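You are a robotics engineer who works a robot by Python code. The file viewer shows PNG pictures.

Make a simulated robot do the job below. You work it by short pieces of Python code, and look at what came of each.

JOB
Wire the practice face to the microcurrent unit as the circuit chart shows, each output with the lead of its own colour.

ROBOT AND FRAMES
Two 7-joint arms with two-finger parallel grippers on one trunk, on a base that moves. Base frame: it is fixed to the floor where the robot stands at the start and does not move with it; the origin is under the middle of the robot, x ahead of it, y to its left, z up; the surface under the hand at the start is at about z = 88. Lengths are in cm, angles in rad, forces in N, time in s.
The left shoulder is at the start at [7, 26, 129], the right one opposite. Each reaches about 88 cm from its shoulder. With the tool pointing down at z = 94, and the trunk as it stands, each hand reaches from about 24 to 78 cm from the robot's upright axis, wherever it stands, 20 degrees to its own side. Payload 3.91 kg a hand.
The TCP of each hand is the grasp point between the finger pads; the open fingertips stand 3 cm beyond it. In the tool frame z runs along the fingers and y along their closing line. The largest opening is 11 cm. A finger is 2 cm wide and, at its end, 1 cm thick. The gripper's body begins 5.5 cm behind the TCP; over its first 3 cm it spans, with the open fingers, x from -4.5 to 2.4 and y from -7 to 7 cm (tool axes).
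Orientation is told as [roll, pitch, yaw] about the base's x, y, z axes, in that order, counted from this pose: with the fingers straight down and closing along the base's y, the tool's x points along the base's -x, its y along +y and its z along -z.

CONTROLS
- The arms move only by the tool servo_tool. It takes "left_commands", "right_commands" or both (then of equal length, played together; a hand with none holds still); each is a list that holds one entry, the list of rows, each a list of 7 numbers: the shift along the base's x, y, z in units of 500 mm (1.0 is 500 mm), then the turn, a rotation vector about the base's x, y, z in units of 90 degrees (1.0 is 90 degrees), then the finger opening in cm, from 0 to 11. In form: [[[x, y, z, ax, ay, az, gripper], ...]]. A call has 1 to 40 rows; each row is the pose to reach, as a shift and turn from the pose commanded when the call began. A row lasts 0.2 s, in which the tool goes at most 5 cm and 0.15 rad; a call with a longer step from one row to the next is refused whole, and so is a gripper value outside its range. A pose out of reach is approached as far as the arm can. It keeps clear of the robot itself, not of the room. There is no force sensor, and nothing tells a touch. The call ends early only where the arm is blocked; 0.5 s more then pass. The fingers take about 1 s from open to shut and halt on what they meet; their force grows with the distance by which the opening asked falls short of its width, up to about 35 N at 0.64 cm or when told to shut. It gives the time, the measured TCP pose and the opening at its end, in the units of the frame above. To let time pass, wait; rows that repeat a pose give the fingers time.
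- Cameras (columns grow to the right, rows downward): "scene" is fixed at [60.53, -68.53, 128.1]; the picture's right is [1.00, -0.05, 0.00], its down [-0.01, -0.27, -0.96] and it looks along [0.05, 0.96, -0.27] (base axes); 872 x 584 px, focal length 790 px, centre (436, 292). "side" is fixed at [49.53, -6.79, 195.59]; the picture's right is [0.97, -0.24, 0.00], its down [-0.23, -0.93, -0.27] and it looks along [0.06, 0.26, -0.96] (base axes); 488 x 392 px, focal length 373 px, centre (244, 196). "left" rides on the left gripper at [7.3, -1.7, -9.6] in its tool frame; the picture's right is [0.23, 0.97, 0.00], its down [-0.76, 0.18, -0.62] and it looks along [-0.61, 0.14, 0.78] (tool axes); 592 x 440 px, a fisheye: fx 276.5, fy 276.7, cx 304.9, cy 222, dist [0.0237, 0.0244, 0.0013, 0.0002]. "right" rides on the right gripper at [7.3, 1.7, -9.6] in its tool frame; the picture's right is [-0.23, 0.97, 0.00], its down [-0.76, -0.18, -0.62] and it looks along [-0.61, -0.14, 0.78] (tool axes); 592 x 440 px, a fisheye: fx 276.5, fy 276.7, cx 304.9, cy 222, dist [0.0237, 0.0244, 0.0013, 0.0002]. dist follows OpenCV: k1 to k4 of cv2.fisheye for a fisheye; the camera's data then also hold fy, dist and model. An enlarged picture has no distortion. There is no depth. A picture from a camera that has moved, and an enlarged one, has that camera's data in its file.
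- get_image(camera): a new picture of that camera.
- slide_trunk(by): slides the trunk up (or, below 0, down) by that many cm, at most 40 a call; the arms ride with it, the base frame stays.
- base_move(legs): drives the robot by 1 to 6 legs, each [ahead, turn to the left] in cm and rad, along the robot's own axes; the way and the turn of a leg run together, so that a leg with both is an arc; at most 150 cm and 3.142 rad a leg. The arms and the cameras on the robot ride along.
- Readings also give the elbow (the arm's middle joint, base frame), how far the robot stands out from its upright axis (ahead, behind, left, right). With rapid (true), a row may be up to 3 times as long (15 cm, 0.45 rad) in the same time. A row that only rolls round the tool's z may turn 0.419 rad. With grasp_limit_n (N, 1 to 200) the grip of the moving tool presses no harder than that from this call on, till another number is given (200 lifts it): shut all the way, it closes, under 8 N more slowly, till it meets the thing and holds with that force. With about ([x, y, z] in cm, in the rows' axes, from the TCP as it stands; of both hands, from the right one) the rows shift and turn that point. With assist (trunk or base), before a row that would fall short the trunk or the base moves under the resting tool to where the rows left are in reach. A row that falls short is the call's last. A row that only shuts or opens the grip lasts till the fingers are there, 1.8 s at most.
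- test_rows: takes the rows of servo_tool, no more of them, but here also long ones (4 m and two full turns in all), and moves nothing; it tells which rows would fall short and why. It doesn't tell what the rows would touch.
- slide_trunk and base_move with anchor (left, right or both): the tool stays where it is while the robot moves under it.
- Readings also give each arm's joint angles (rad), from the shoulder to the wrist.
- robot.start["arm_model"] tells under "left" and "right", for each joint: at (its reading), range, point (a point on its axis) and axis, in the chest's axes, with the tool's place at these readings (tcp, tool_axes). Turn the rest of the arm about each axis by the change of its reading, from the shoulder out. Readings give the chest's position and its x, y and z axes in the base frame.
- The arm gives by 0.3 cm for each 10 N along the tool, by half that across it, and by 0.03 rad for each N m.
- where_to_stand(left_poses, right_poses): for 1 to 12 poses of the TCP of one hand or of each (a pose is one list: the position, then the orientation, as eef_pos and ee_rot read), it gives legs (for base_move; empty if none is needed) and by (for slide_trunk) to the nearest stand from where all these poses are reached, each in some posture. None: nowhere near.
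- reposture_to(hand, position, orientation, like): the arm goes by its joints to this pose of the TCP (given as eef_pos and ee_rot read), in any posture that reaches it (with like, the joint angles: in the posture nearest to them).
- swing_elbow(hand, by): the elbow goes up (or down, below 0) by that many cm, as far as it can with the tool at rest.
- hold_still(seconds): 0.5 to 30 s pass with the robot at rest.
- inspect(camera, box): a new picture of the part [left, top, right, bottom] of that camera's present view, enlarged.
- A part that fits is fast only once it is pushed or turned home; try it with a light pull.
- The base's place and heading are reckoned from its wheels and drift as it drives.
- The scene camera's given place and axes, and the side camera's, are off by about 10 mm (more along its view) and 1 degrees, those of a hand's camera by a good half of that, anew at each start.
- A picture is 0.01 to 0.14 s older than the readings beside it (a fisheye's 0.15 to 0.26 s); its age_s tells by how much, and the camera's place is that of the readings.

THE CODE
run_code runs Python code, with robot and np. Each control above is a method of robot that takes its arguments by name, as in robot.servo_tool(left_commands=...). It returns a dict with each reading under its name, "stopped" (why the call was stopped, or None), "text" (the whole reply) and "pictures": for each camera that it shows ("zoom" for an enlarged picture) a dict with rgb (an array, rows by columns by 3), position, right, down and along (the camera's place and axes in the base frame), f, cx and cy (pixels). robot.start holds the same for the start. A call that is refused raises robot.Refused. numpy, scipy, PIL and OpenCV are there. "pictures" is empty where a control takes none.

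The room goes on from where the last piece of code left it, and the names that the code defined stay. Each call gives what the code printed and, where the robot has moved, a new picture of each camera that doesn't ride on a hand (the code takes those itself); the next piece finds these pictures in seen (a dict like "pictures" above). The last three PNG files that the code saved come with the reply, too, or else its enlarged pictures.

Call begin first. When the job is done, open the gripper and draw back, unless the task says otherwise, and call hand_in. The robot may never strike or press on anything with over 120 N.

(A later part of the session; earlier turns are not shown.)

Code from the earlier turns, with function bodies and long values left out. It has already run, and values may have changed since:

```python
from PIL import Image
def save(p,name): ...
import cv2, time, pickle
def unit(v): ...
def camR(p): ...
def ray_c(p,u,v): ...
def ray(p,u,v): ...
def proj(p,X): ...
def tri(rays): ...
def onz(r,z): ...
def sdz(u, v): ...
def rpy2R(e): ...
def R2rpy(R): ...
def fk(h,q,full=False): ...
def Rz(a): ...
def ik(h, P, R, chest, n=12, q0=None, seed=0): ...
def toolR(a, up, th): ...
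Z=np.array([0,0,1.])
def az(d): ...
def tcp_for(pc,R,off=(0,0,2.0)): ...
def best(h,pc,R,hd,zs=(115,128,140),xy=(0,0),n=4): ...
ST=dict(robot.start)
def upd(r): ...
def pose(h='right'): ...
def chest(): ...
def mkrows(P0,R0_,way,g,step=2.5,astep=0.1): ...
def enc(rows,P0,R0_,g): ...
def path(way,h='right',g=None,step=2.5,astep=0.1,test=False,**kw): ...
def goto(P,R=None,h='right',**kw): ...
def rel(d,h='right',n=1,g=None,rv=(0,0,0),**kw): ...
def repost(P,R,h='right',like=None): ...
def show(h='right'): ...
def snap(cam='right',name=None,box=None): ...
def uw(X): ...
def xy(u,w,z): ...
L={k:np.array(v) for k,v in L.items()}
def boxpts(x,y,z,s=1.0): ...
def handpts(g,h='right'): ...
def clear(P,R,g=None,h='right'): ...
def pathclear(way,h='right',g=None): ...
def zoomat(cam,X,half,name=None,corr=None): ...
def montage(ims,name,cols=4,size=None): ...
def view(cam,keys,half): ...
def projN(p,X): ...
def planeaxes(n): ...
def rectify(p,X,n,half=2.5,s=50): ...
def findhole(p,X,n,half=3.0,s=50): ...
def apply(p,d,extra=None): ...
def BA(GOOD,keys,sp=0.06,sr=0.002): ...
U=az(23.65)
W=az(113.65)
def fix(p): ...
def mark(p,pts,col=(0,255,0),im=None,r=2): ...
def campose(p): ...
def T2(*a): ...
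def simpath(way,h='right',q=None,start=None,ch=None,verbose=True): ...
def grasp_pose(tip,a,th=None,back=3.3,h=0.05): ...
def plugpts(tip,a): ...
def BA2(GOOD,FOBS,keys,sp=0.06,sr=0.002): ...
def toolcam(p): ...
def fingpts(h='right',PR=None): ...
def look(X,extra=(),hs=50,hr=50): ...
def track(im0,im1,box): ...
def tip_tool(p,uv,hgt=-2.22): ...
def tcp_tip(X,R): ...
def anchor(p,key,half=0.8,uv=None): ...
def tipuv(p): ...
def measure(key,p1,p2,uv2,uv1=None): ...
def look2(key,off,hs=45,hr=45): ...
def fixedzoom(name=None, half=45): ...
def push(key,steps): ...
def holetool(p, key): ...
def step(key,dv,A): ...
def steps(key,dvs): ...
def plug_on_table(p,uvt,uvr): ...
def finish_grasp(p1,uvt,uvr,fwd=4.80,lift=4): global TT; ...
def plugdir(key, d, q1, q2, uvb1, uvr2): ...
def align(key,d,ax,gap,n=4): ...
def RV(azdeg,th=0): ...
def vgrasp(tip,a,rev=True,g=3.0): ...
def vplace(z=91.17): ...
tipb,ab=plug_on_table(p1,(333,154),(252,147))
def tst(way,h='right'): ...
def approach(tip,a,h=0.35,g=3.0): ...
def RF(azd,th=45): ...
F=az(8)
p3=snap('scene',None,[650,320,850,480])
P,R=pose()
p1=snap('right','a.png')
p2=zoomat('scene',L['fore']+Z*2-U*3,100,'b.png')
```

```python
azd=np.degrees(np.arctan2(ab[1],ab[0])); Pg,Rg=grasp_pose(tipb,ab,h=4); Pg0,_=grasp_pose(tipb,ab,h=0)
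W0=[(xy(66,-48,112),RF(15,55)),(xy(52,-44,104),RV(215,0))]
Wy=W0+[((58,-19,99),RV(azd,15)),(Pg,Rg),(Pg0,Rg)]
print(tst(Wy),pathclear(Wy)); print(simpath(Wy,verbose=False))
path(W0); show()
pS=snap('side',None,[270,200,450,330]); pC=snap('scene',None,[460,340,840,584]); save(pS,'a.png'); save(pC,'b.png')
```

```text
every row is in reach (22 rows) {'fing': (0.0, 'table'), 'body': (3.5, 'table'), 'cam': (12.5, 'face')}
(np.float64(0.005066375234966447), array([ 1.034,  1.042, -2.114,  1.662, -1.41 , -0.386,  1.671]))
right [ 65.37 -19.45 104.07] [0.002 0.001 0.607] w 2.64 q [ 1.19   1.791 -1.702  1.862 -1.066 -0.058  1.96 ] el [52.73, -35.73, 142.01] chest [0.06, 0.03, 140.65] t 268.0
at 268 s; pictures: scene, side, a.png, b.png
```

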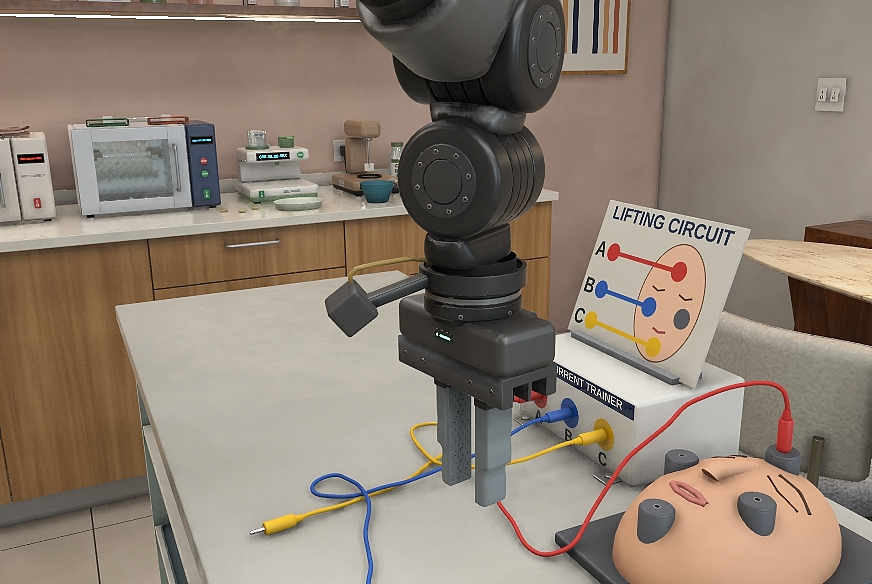

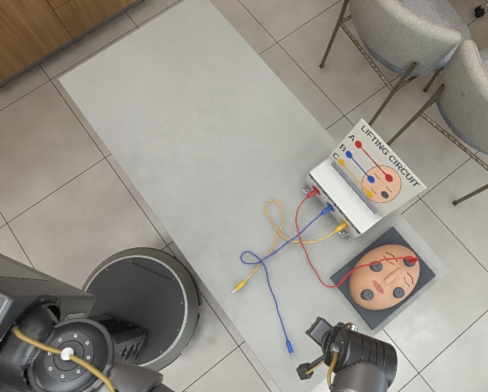

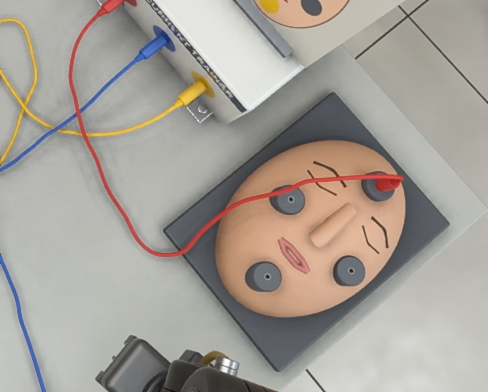

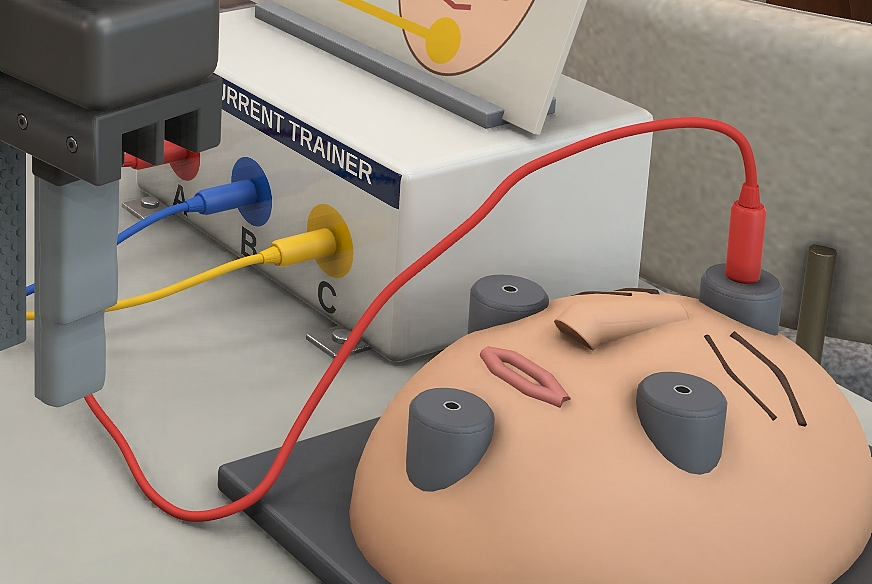

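```python
from scipy.interpolate import interp1d
def dens(pts,n=300):
    pts=np.array(pts,float); s=np.r_[0,np.cumsum(np.linalg.norm(np.diff(pts,axis=0),axis=1))]
    return interp1d(s,pts,axis=0)(np.linspace(0,s[-1],n))
cs=dens([(90,398),(120,450),(160,505),(195,517),(250,498),(290,440),(330,370),(385,292),(450,240),(490,207),(520,175),(590,142),(660,125),(710,123),(742,145),(751,185)])
sp=[(105,185),(135,237),(165,254),(185,250),(215,218),(245,201),(270,194),(290,186),(320,180),(350,178),(380,177),(398,179)]
RED=[]
for u,v in sp:
    r1=ray(fix(pS),u,v); res=[tri([r1,ray(fix(pC),*c)]) for c in cs]; i=np.argmin([e[0] for X,e in res]); RED.append(res[i][0]); print(uw(res[i][0]),res[i][1][0].round(3))
print(uw(L['cheekB']))
```

```text
[ 63.296 -28.306  88.738] 0.122
[ 62.323 -34.238  88.553] 0.01
[ 63.673 -37.389  88.643] 0.005
[ 65.289 -38.155  89.926] 0.015
[ 69.009 -37.205  93.179] 0.008
[ 71.628 -37.383  96.156] 0.019
[ 73.485 -38.119  97.871] 0.009
[ 75.106 -38.541  99.183] 0.019
[ 77.033 -39.528 101.138] 0.01
[ 78.926 -40.868 102.323] 0.019
[ 80.908 -42.323 102.968] 0.014
[ 82.945 -43.816 100.911] 0.0
[ 75.243 -39.896  96.374]
at 268 s; pictures: none, as the robot has not moved
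```

```python
Wy=[((58,-19,99),RV(azd,15)),(Pg,Rg)]
t=tst(Wy+[(Pg0,Rg)]); print(t)
if 'every row' in t:
    path(Wy,g=3.2); upd(robot.hold_still(seconds=0.5)); show(); p1=zoomat('right',tipb-ab*2.5,70,'a.png')
```

```text
every row is in reach (13 rows)
right [ 57.84 -19.58  94.89] [0.004 0.782 1.686] w 3.24 q [ 1.173  1.094 -2.196  1.799 -1.466 -0.36   1.73 ] el [61.49, -14.59, 131.85] chest [-0.07, 0.09, 141.04] t 272.5
at 272 s; pictures: scene, side, a.png
```

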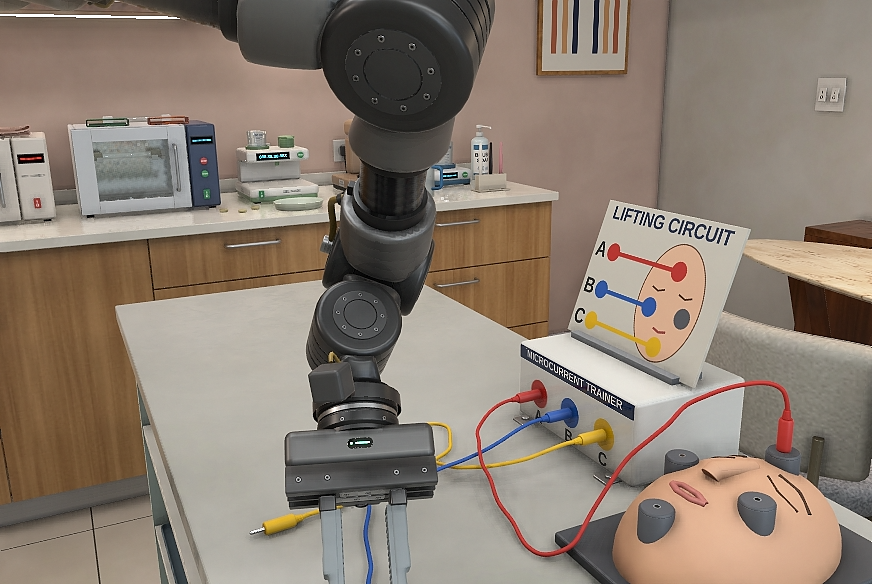

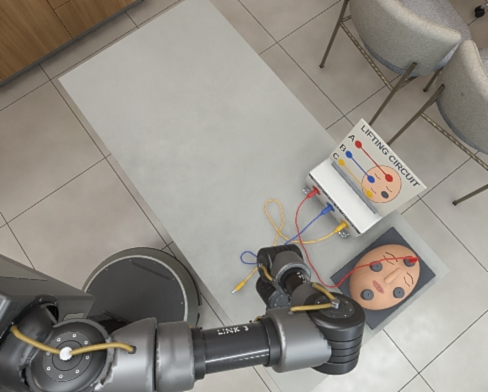

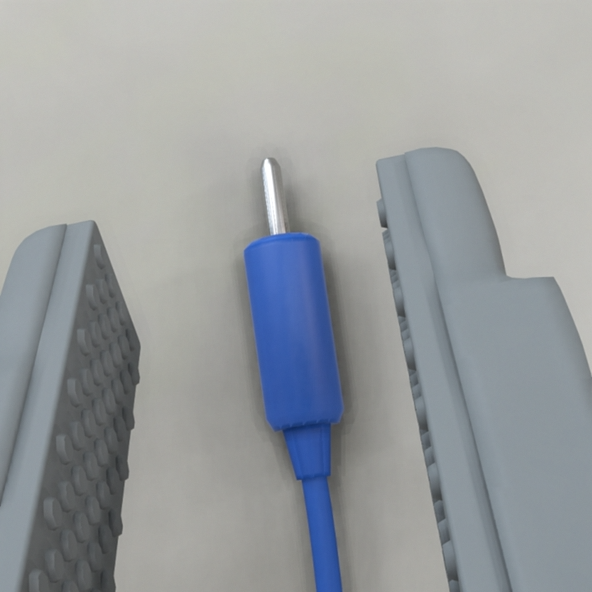

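```python
tip,a=plug_on_table(p1,(269,157),(315,477))
Pg,Rg=grasp_pose(tip,a,h=0.35); Wy=[(Pg+Z*2.5,Rg),(Pg,Rg)]; t=tst(Wy); print(t)
if 'every row' in t:
    goto(*Wy[0],g=3.0); goto(*Wy[1],step=0.8); upd(robot.hold_still(seconds=0.5)); show()
    p1=zoomat('right',tip-a*2.5,58); Image.fromarray(mark(p1,plugpts(tip,a))).save('a.png')
```

```text
tip [ 58.392 -24.226  88.62 ] len 5.154491621301705 az -85.45251581589983
every row is in reach (2 rows)
right [ 57.78 -19.67  91.36] [0.001 0.788 1.651] w 3.03 q [ 1.089  1.03  -2.185  1.665 -1.386 -0.339  1.691] el [61.02, -12.57, 129.65] chest [0.08, 0.07, 141.05] t 274.8
at 275 s; pictures: scene, side, a.png
```

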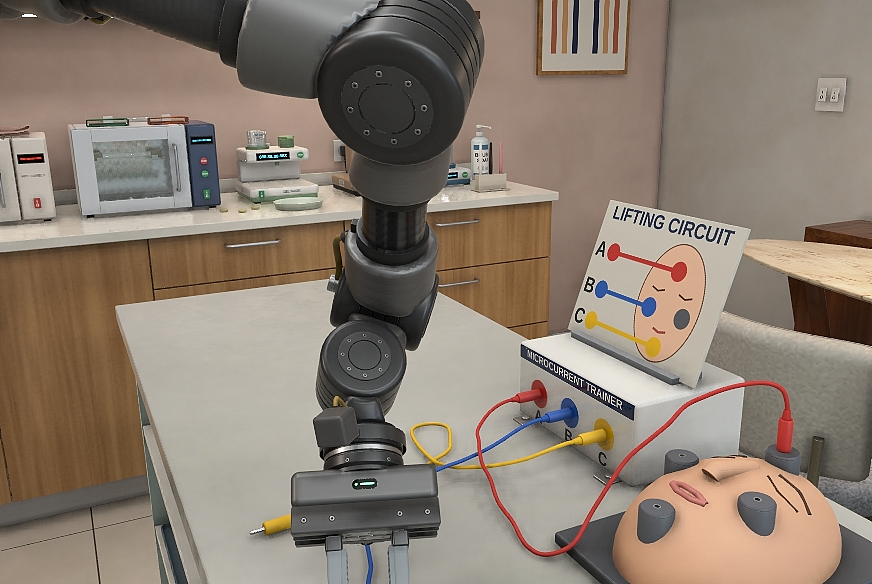

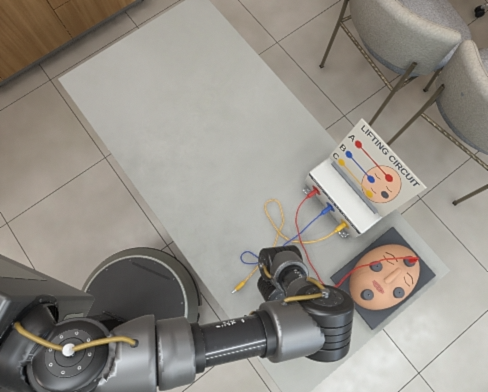

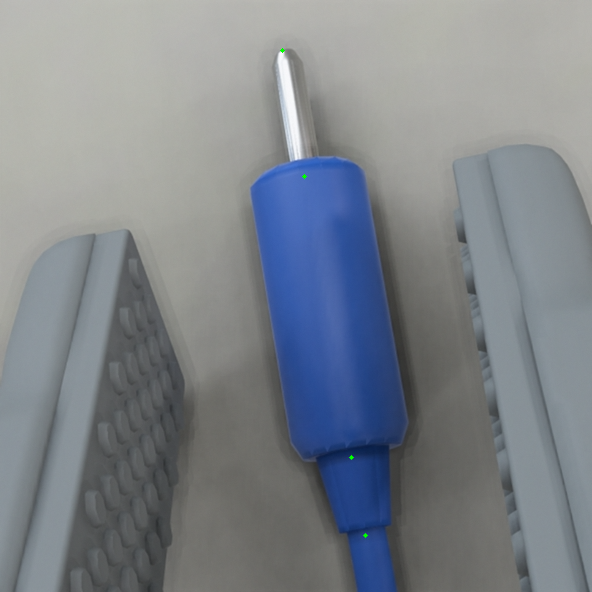

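```python
p3=finish_grasp(p1,(286,49),(365,528))
RB=RF(24)
Wf=[((59,-19,100),RV(azd,20)),(xy(50,-42,104),RV(215,0)),(xy(62,-46,108),RF(24,55)),(xy(70,-43,106),RB),(tcp_tip(L['cheekB']+Z*2.2-W*1.6,RB),RB)]
t=tst(Wf); print(t,pathclear(Wf,g=1.1))
if 'every row' in t and ST['right_gripper_width']>0.8:
    path(Wf[:3]); show(); p1=snap('right','a.png')
```

```text
z 91.36 91.28553125751067 len 5.148324006888619 tip fwd 4.769272263635293 lat 0.06629954427725392 yaw 0.320961081195798
move [-0.069  0.025 -0.463] [-0.    -0.    -0.006]
right [ 57.83 -19.52  90.87] [0.001 0.789 1.64 ] w 1.04 q [ 1.077  1.021 -2.182  1.646 -1.377 -0.332  1.691] el [61.14, -12.68, 129.0] chest [0.07, 0.07, 141.05] t 277.5
right [ 57.74 -19.36  94.72] [0.001 0.786 1.643] w 1.04 q [ 1.196  1.075 -2.238  1.778 -1.436 -0.321  1.747] el [61.84, -13.76, 132.08] chest [-0.02, 0.07, 141.08] t 278.8
every row is in reach (22 rows) {'fing': (3.5, 'face'), 'body': (8.6, 'face'), 'cam': (6.7, 'face')}
right [ 75.42 -17.51 108.08] [-0.005 -0.61   0.42 ] w 1.04 q [ 1.775  2.004 -2.086  1.874 -0.677 -0.374  1.798] el [46.46, -40.48, 136.95] chest [-0.0, -0.06, 141.22] t 284.1
at 285 s; pictures: scene, side, c.png, a.png
```

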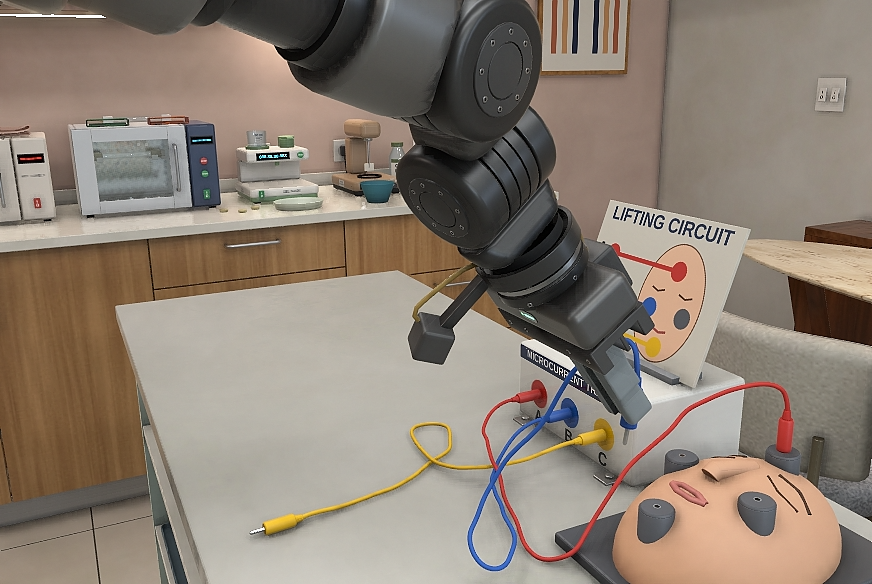

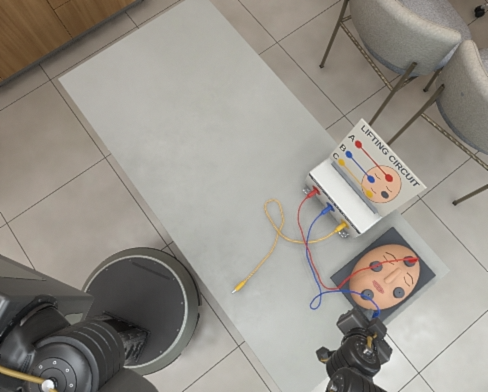

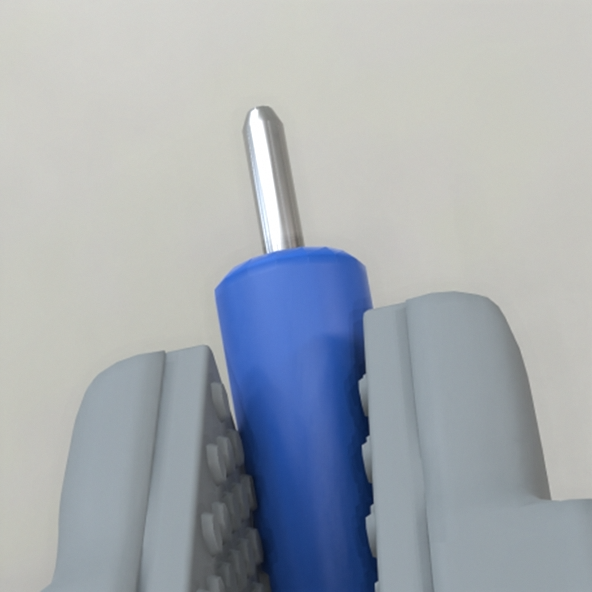

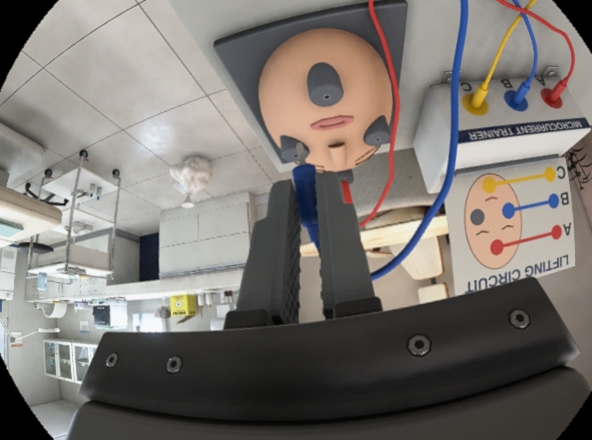

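```python
TT=tip_tool(p3,(258,107),-2.28); print(TT)
Wf=[(xy(70,-43,106),RB),(tcp_tip(L['cheekB']+Z*2.2-W*1.6,RB),RB)]
t=tst(Wf); print(t)
if 'every row' in t:
    path(Wf,step=1.5); upd(robot.hold_still(seconds=0.5)); show()
    p1,p2=look2('cheekB',Z*3.5-W*0.8,hs=75,hr=80)
```

```text
[ 1.867 -0.025  5.092]
every row is in reach (5 rows)
right [ 83.42  -8.54 103.49] [ 0.002 -0.787  0.412] w 1.04 q [ 1.716  1.59  -2.498  1.616 -0.07  -0.401  1.951] el [56.86, -30.49, 138.94] chest [0.01, 0.04, 141.48] t 287.4
pred tip 236.76056824808484 249.37508552550582
at 287 s; pictures: scene, side, a.png, b.png
```

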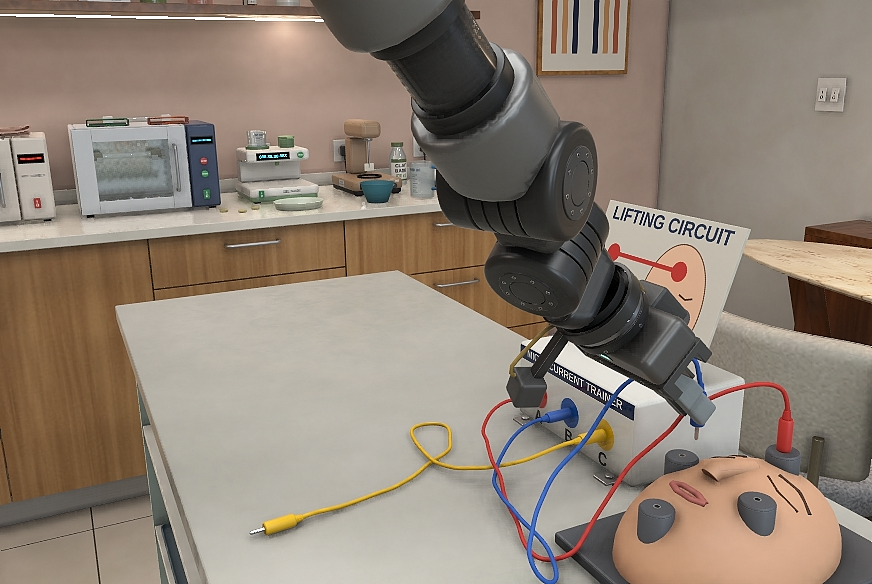

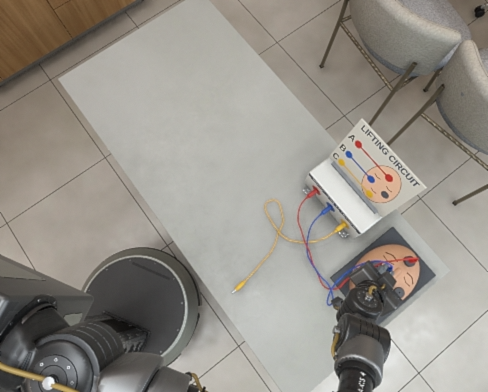

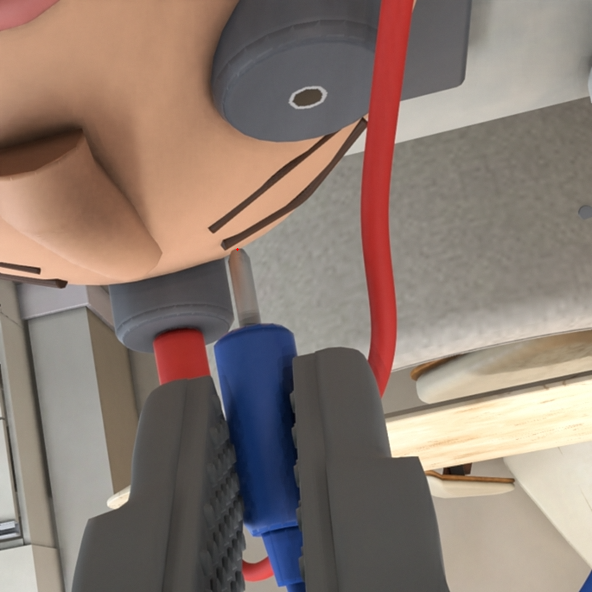

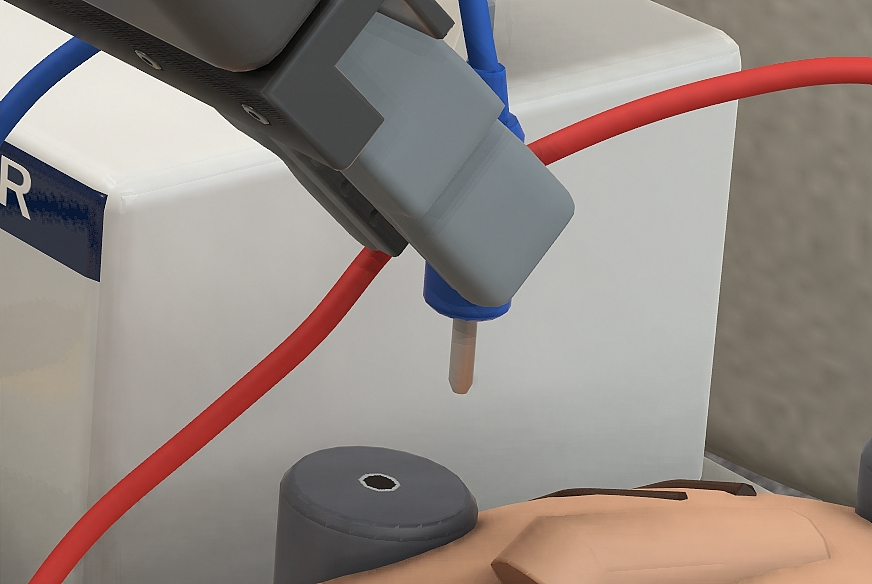

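```python
d,q1,q2=measure('cheekB',p1,p2,(460,392),(237,249))
ax=plugdir('cheekB',d,q1,q2,(289,583),(485,68))
align('cheekB',d+W*1.5,ax,0.55)
rel(W*1.5-Z*0.15,n=6); upd(robot.hold_still(seconds=0.7)); show()
p1,p2=look2('cheekB',Z*2.2,hs=65,hr=60)
```

```text
hole in right [307.4  97.2] score 0.68 shift [-0.048  0.135  0.015]
  hole in scene [379.1 481.9] score 1.01 shift [-0.     0.001  0.001]
  tip px [237 249] tip-hole (u,w,z) [ 0.022 -1.469  2.127] resid [0.012 0.012]
  axis (u,w,z) [ 0.019  0.014 -1.   ] len 5.22030185803017
turn deg [-1.152  0.656  0.   ] move [ 0.07   0.038 -1.536]
right [ 83.41  -8.61 102.03] [-0.015 -0.773  0.426] w 1.04 q [ 1.667  1.538 -2.527  1.581 -0.026 -0.398  1.993] el [57.84, -28.66, 139.16] chest [-0.03, 0.01, 141.48] t 289.1
right [ 82.83  -7.32 101.78] [-0.015 -0.773  0.426] w 1.04 q [ 1.663  1.52  -2.517  1.613 -0.038 -0.438  2.009] el [57.93, -28.44, 139.16] chest [0.02, 0.07, 141.22] t 291.2
pred tip 257.91937353110467 158.25231406576347
at 291 s; pictures: scene, side, a.png, b.png
```

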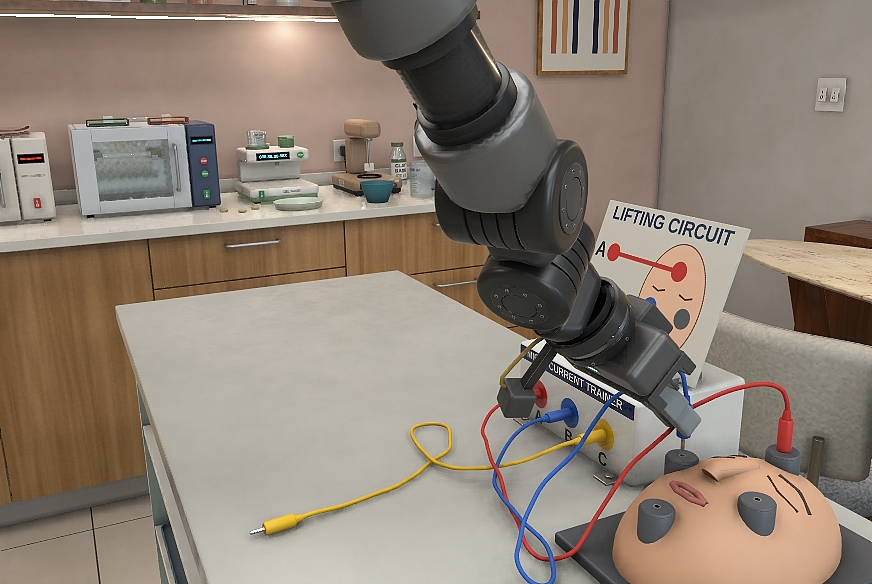

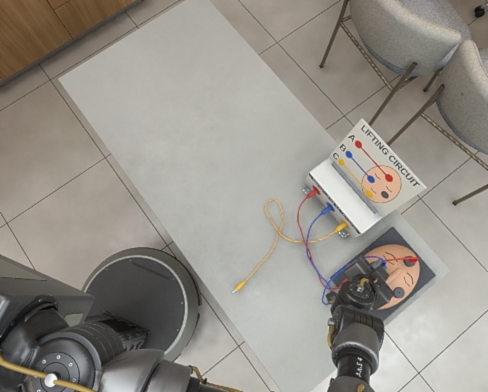

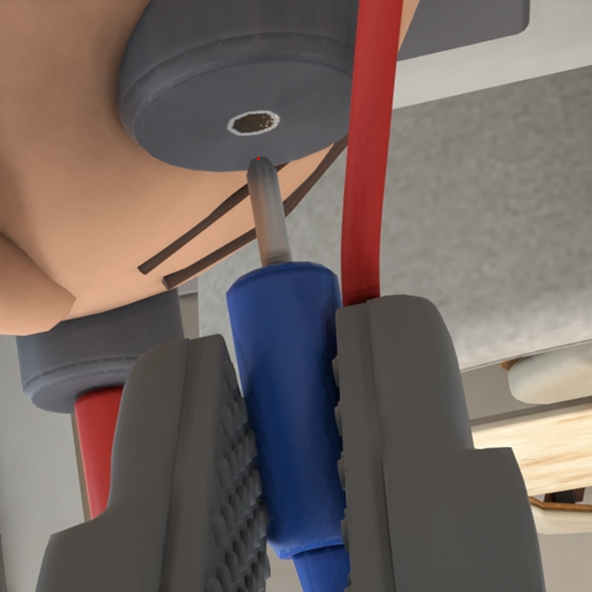

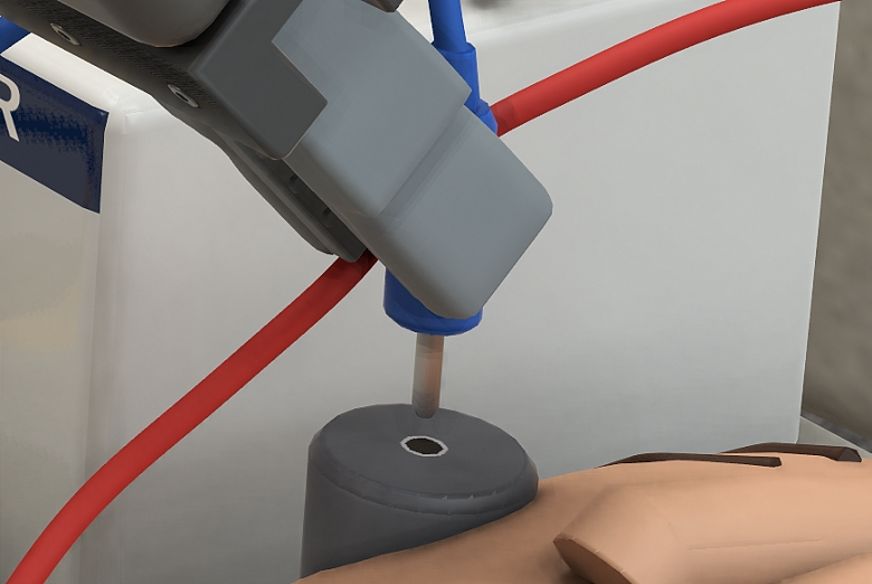

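```python
d,q1,q2=measure('cheekB',p1,p2,(424,416),(260,157))
lat=d-Z*d[2]; F=az(24)
steps('cheekB',[-lat*0.9-Z*(d[2]-0.08)])
```

```text
hole in right [252.8 122.8] score 0.73 shift [-0.026  0.23   0.085]
  hole in scene [423.7 445.7] score 0.94 shift [-0.001  0.003  0.005]
  tip px [260 157] tip-hole (u,w,z) [-0.013  0.023  0.417] resid [0.005 0.005]
[ 0.012 -0.021 -0.337] tip-hole [-0.214 -0.049  0.14 ] [-0.077 -0.036  0.248] rot [-0.015, -0.773, 0.426] w 1.04
at 292 s; pictures: scene, side, a.png, b.png
```

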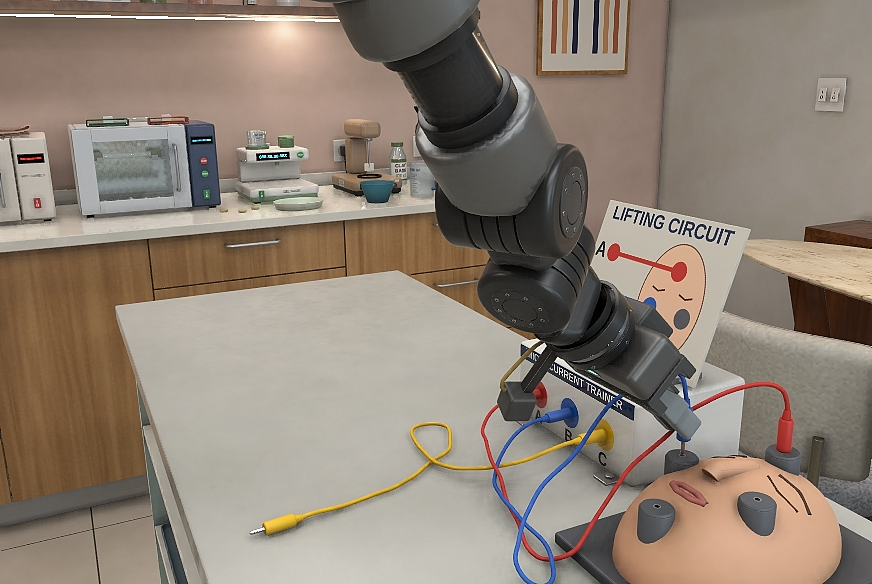

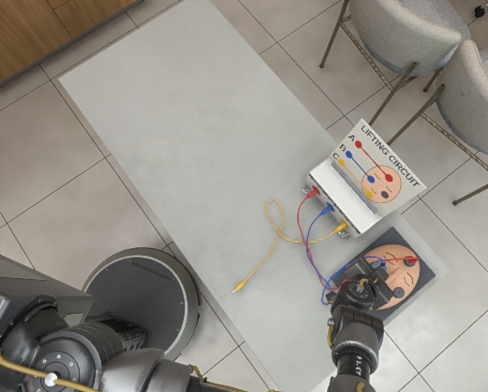

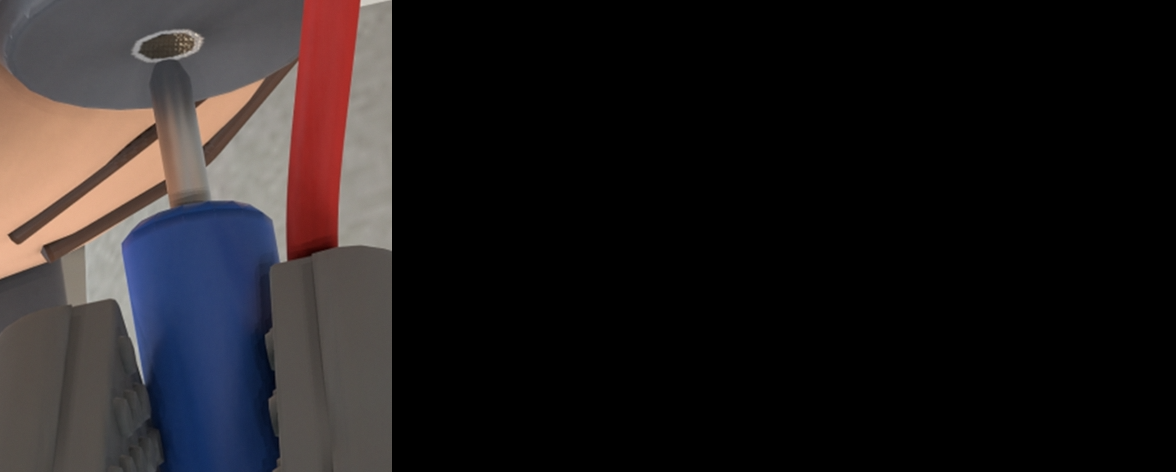

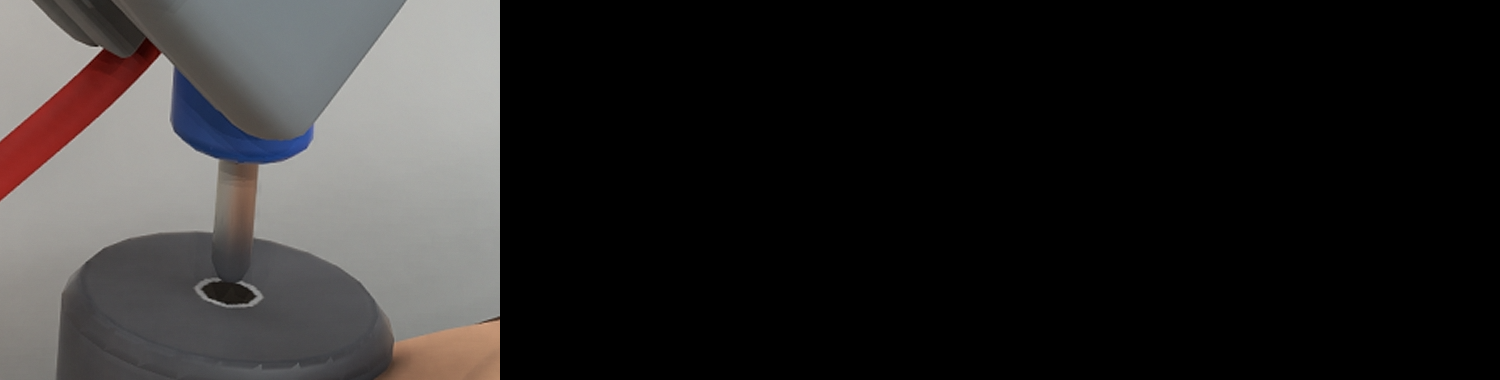

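```python
steps('cheekB',[-Z*0.5,-Z*0.48,-Z*0.38+F*0.05])
```

```text
[ 0.   0.  -0.5] tip-hole [-0.089 -0.166 -0.217] [ 0.057  0.069 -0.212] rot [-0.015, -0.773, 0.426] w 1.04
[ 0.    0.   -0.48] tip-hole [-0.029 -0.177 -0.806] [ 0.091 -0.011 -0.736] rot [-0.015, -0.771, 0.423] w 1.04
[ 0.05  0.   -0.38] tip-hole [-0.067 -0.183 -0.992] [-0.072 -0.092 -0.953] rot [-0.014, -0.777, 0.425] w 1.04
at 297 s; pictures: scene, side, a.png, b.png
```

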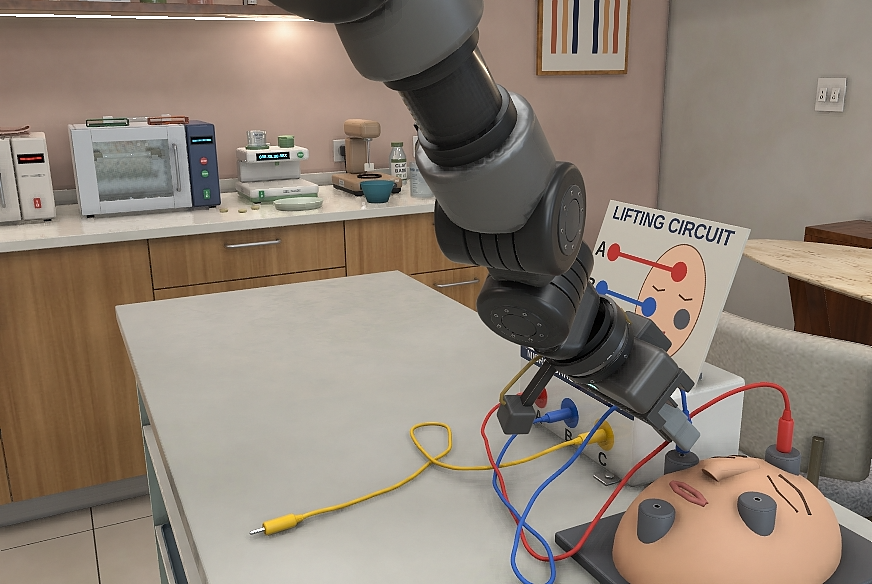

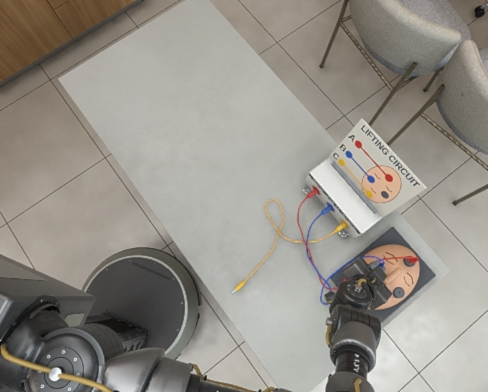

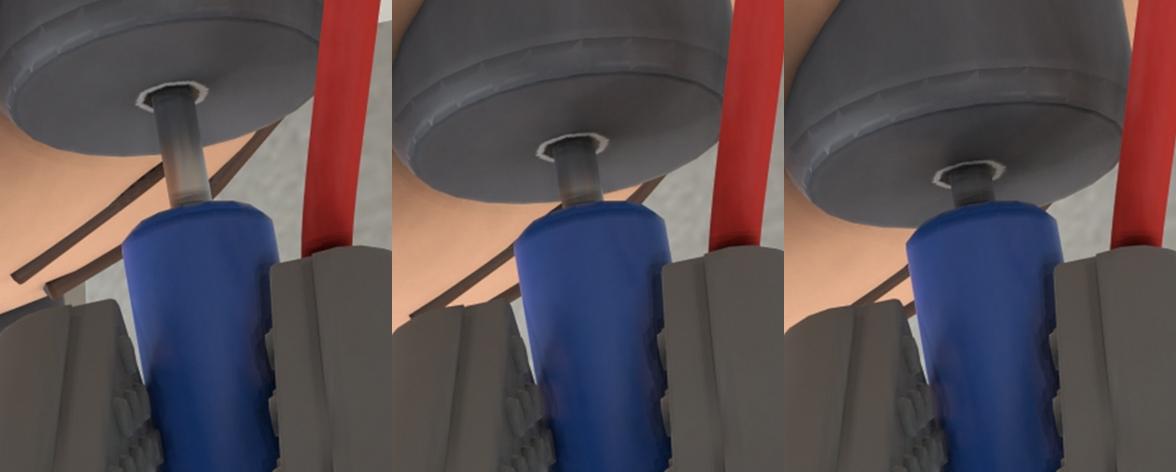

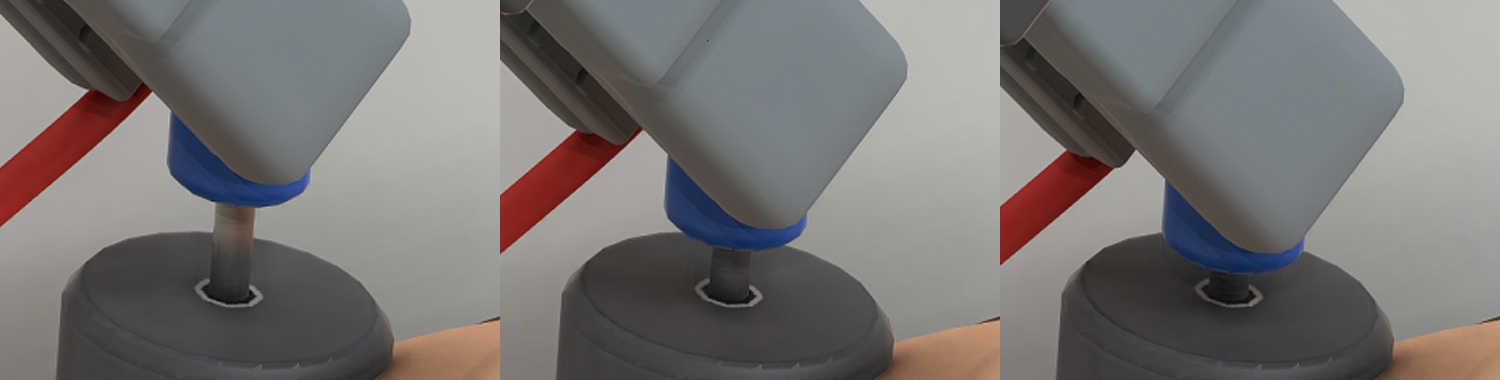

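```python
steps('cheekB',[-Z*0.3+F*0.05,-Z*0.27+F*0.04,-Z*0.12])
```

```text
[ 0.05  0.   -0.3 ] tip-hole [-0.102 -0.237 -1.014] [-0.063 -0.067 -0.999] rot [-0.013, -0.779, 0.424] w 1.04
[ 0.04  0.   -0.27] tip-hole [-0.041 -0.168 -1.398] [-0.072 -0.03  -1.37 ] rot [-0.013, -0.774, 0.424] w 1.04
[ 0.    0.   -0.12] tip-hole [-0.136 -0.151 -1.412] [-0.062 -0.012 -1.373] rot [-0.012, -0.777, 0.424] w 1.04
at 301 s; pictures: scene, side, a.png, b.png
```

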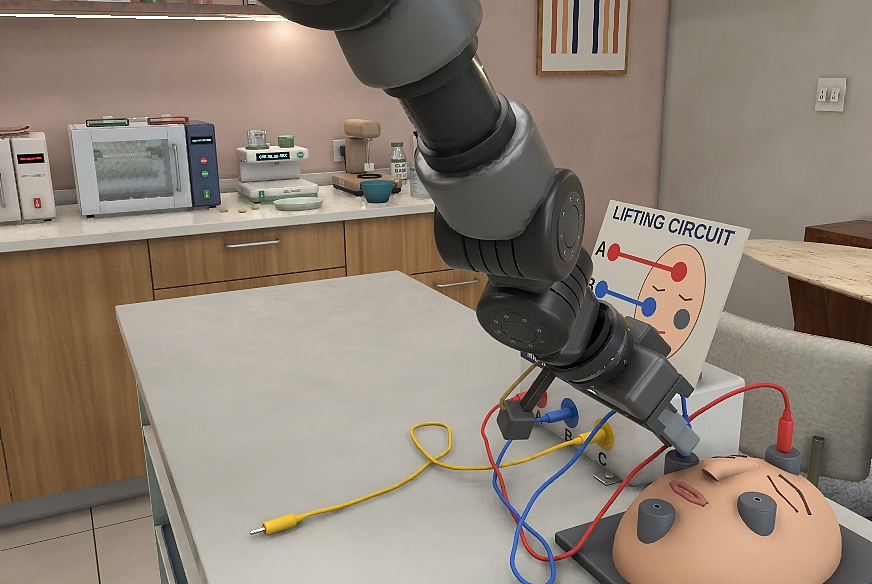

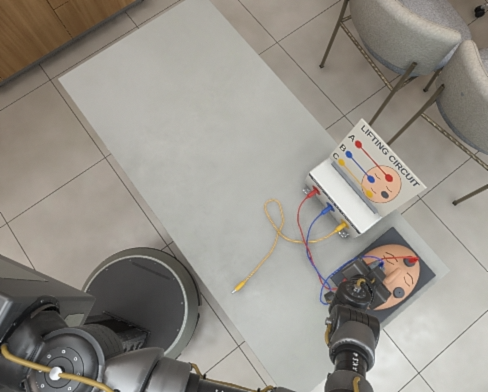

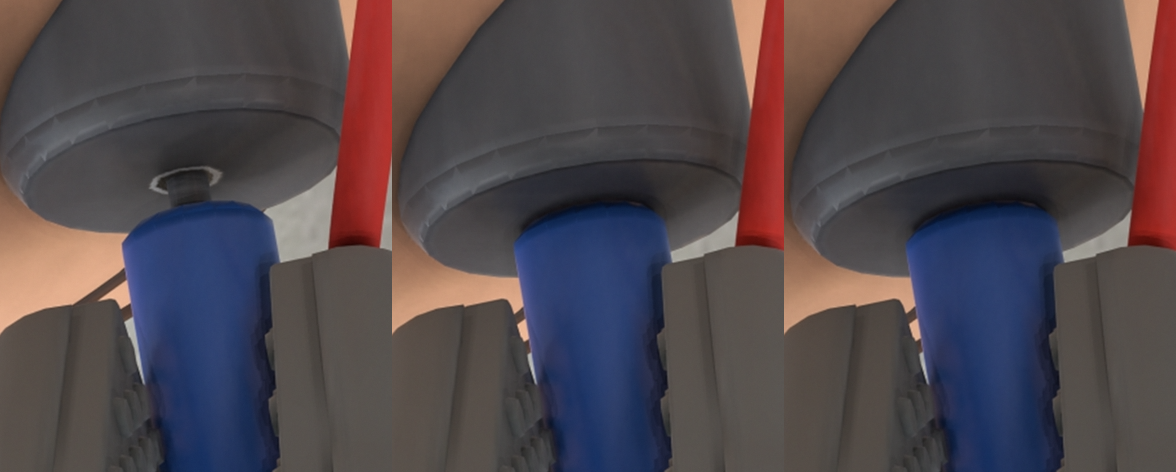

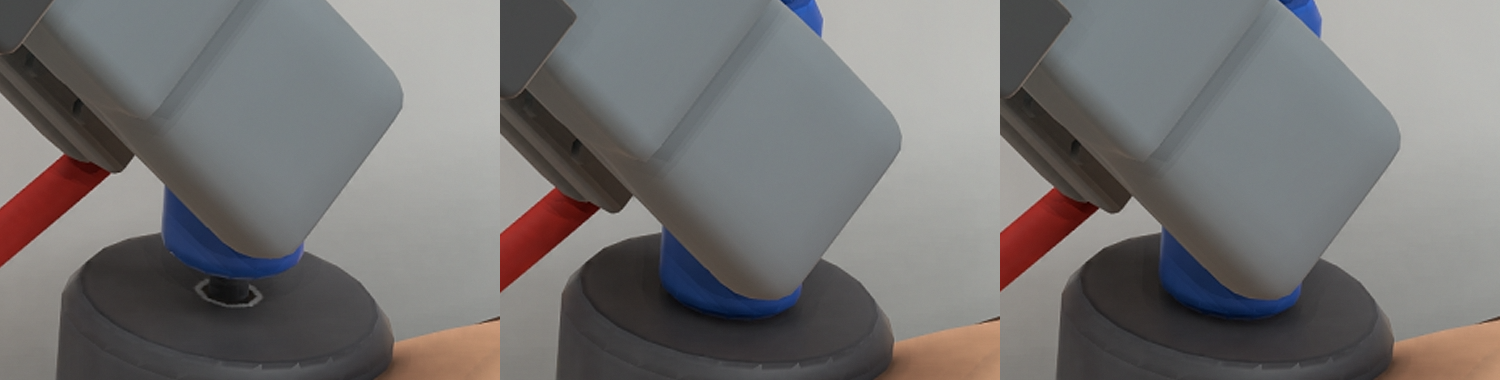

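```python
steps('cheekB',[Z*0.53-F*0.14,Z*0.12])
rel(-Z*0.12,n=2); rel([0,0,0],g=2.4,n=2)
P,R=pose(); rel(-R[:,2]*4,n=5); rel(-R[:,2]*6-W*2.5,n=6); show()
p2=zoomat('scene',L['cheekB']+Z*2,110,'c.png')
```

```text
[-0.14  -0.001  0.53 ] tip-hole [-0.002 -0.112 -1.401] [-0.078 -0.023 -1.371] rot [-0.009, -0.769, 0.422] w 1.04
[0.   0.   0.12] tip-hole [-0.136 -0.076 -1.469] [-0.075 -0.025 -1.365] rot [-0.01, -0.767, 0.421] w 1.04
right [ 77.55 -12.29 107.16] [-0.009 -0.768  0.423] w 2.44 q [ 1.574  1.862 -2.126  1.901 -0.297 -0.489  1.836] el [50.41, -37.87, 138.5] chest [-0.11, -0.05, 140.15] t 307.7
at 308 s; pictures: scene, side, a.png, b.png, c.png
```

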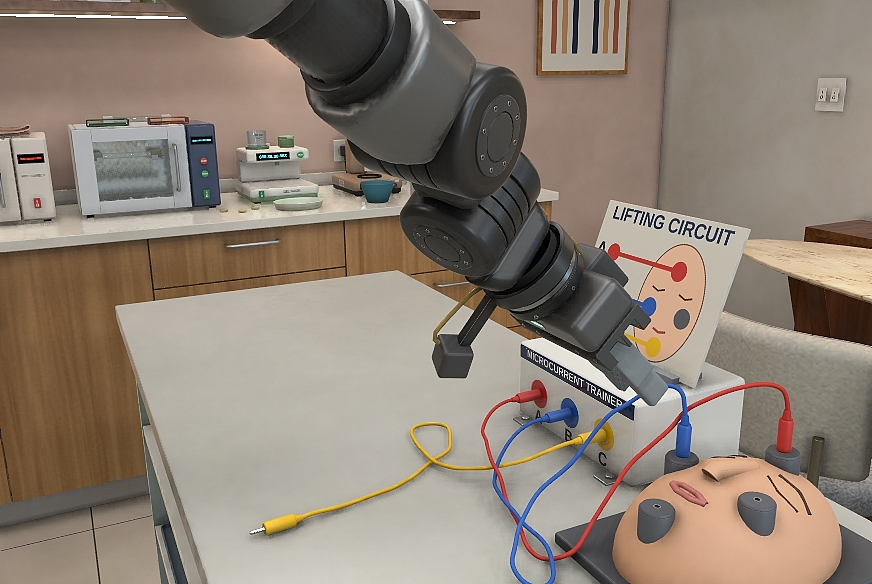

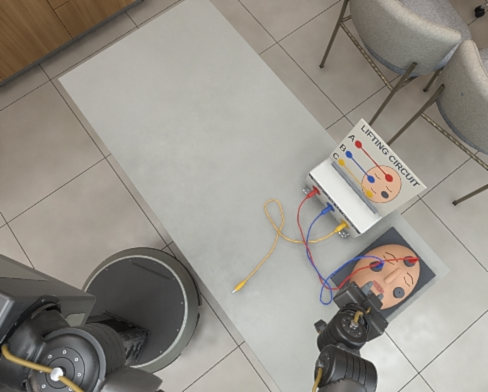

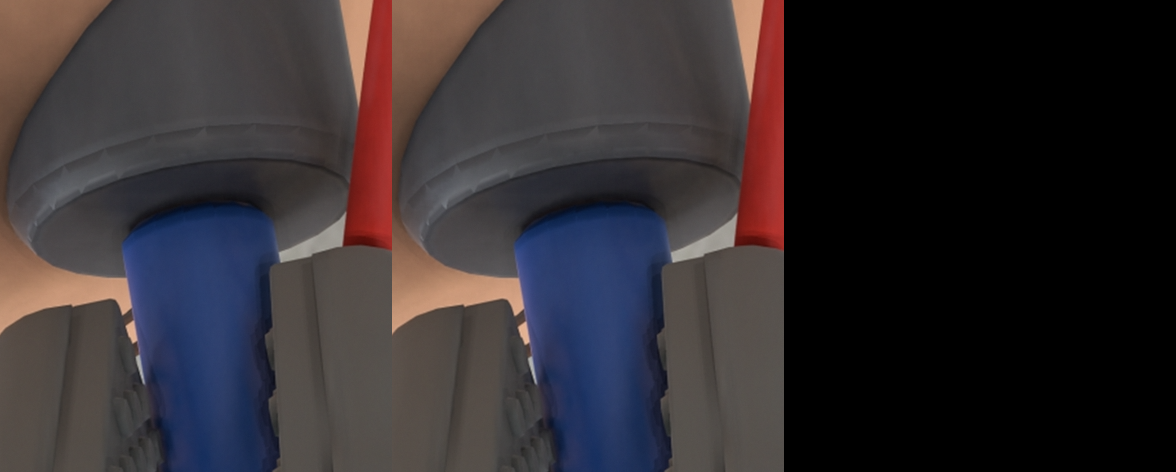

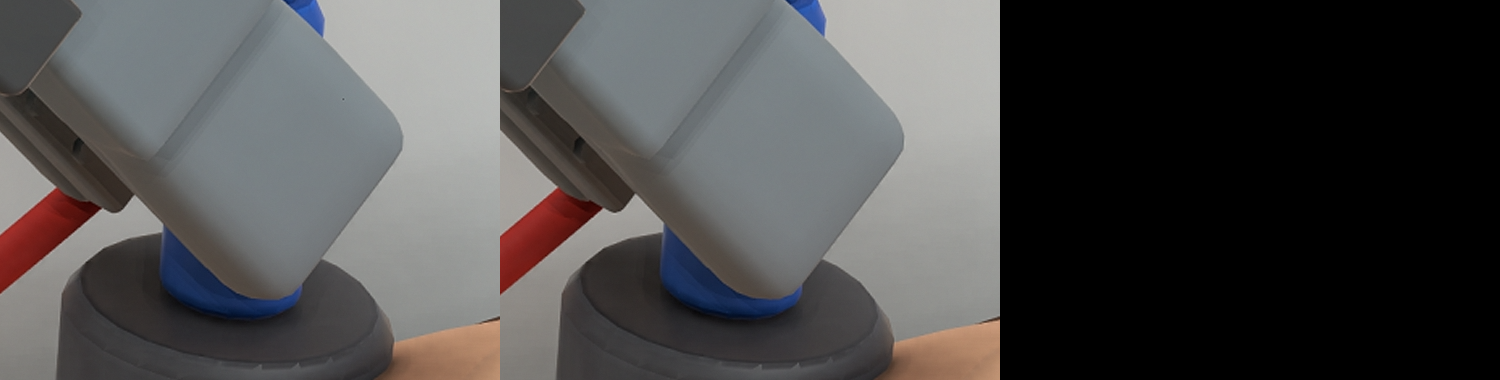

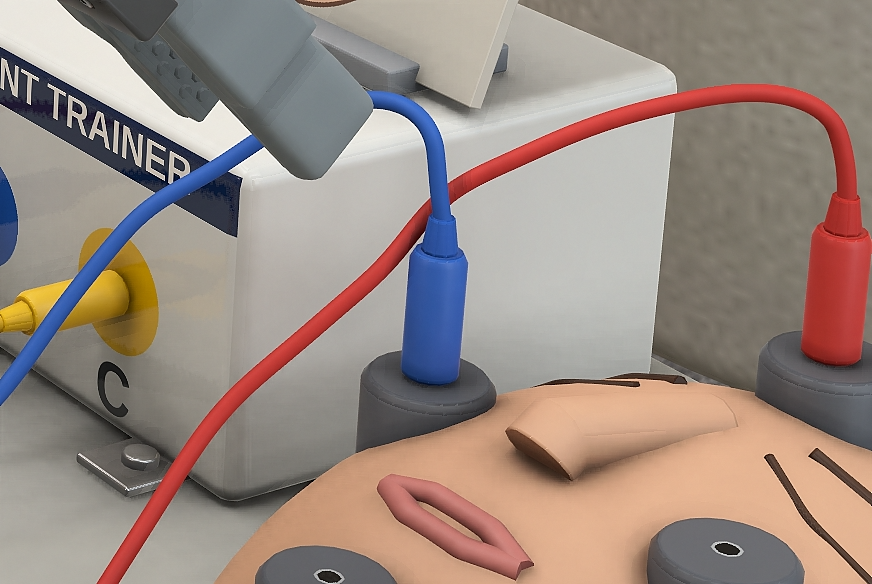

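```python
tipy=L['y2t'].copy(); ay=az(-152); Pg,Rg=grasp_pose(tipy,ay,h=4)
Wy=[(xy(61,-48,112),RF(24,55)),(xy(52,-38,108),RV(206,5)),(xy(48,-24,100),RV(208,30)),(Pg,Rg)]
t=tst(Wy); print(t,pathclear(Wy))
if 'every row' in t:
    path(Wy,g=3.2); upd(robot.hold_still(seconds=0.5)); show(); p1=zoomat('right',tipy-ay*2.5,70,'a.png')
    pS=snap('side',None,[270,200,450,330]); pC=snap('scene',None,[460,340,840,584]); save(pS,'b.png'); save(pC,'c.png')
```

```text
every row is in reach (15 rows) {'fing': (4.0, 'table'), 'body': (7.5, 'table'), 'cam': (16.3, 'face')}
right [50.05 -1.64 94.88] [-0.001  0.781  0.492] w 3.25 q [ 1.223  0.984 -1.998  1.569 -1.283  0.471  2.519] el [62.08, -9.74, 130.94] chest [-0.1, -0.05, 140.02] t 313.1
at 313 s; pictures: scene, side, a.png, b.png, c.png
```

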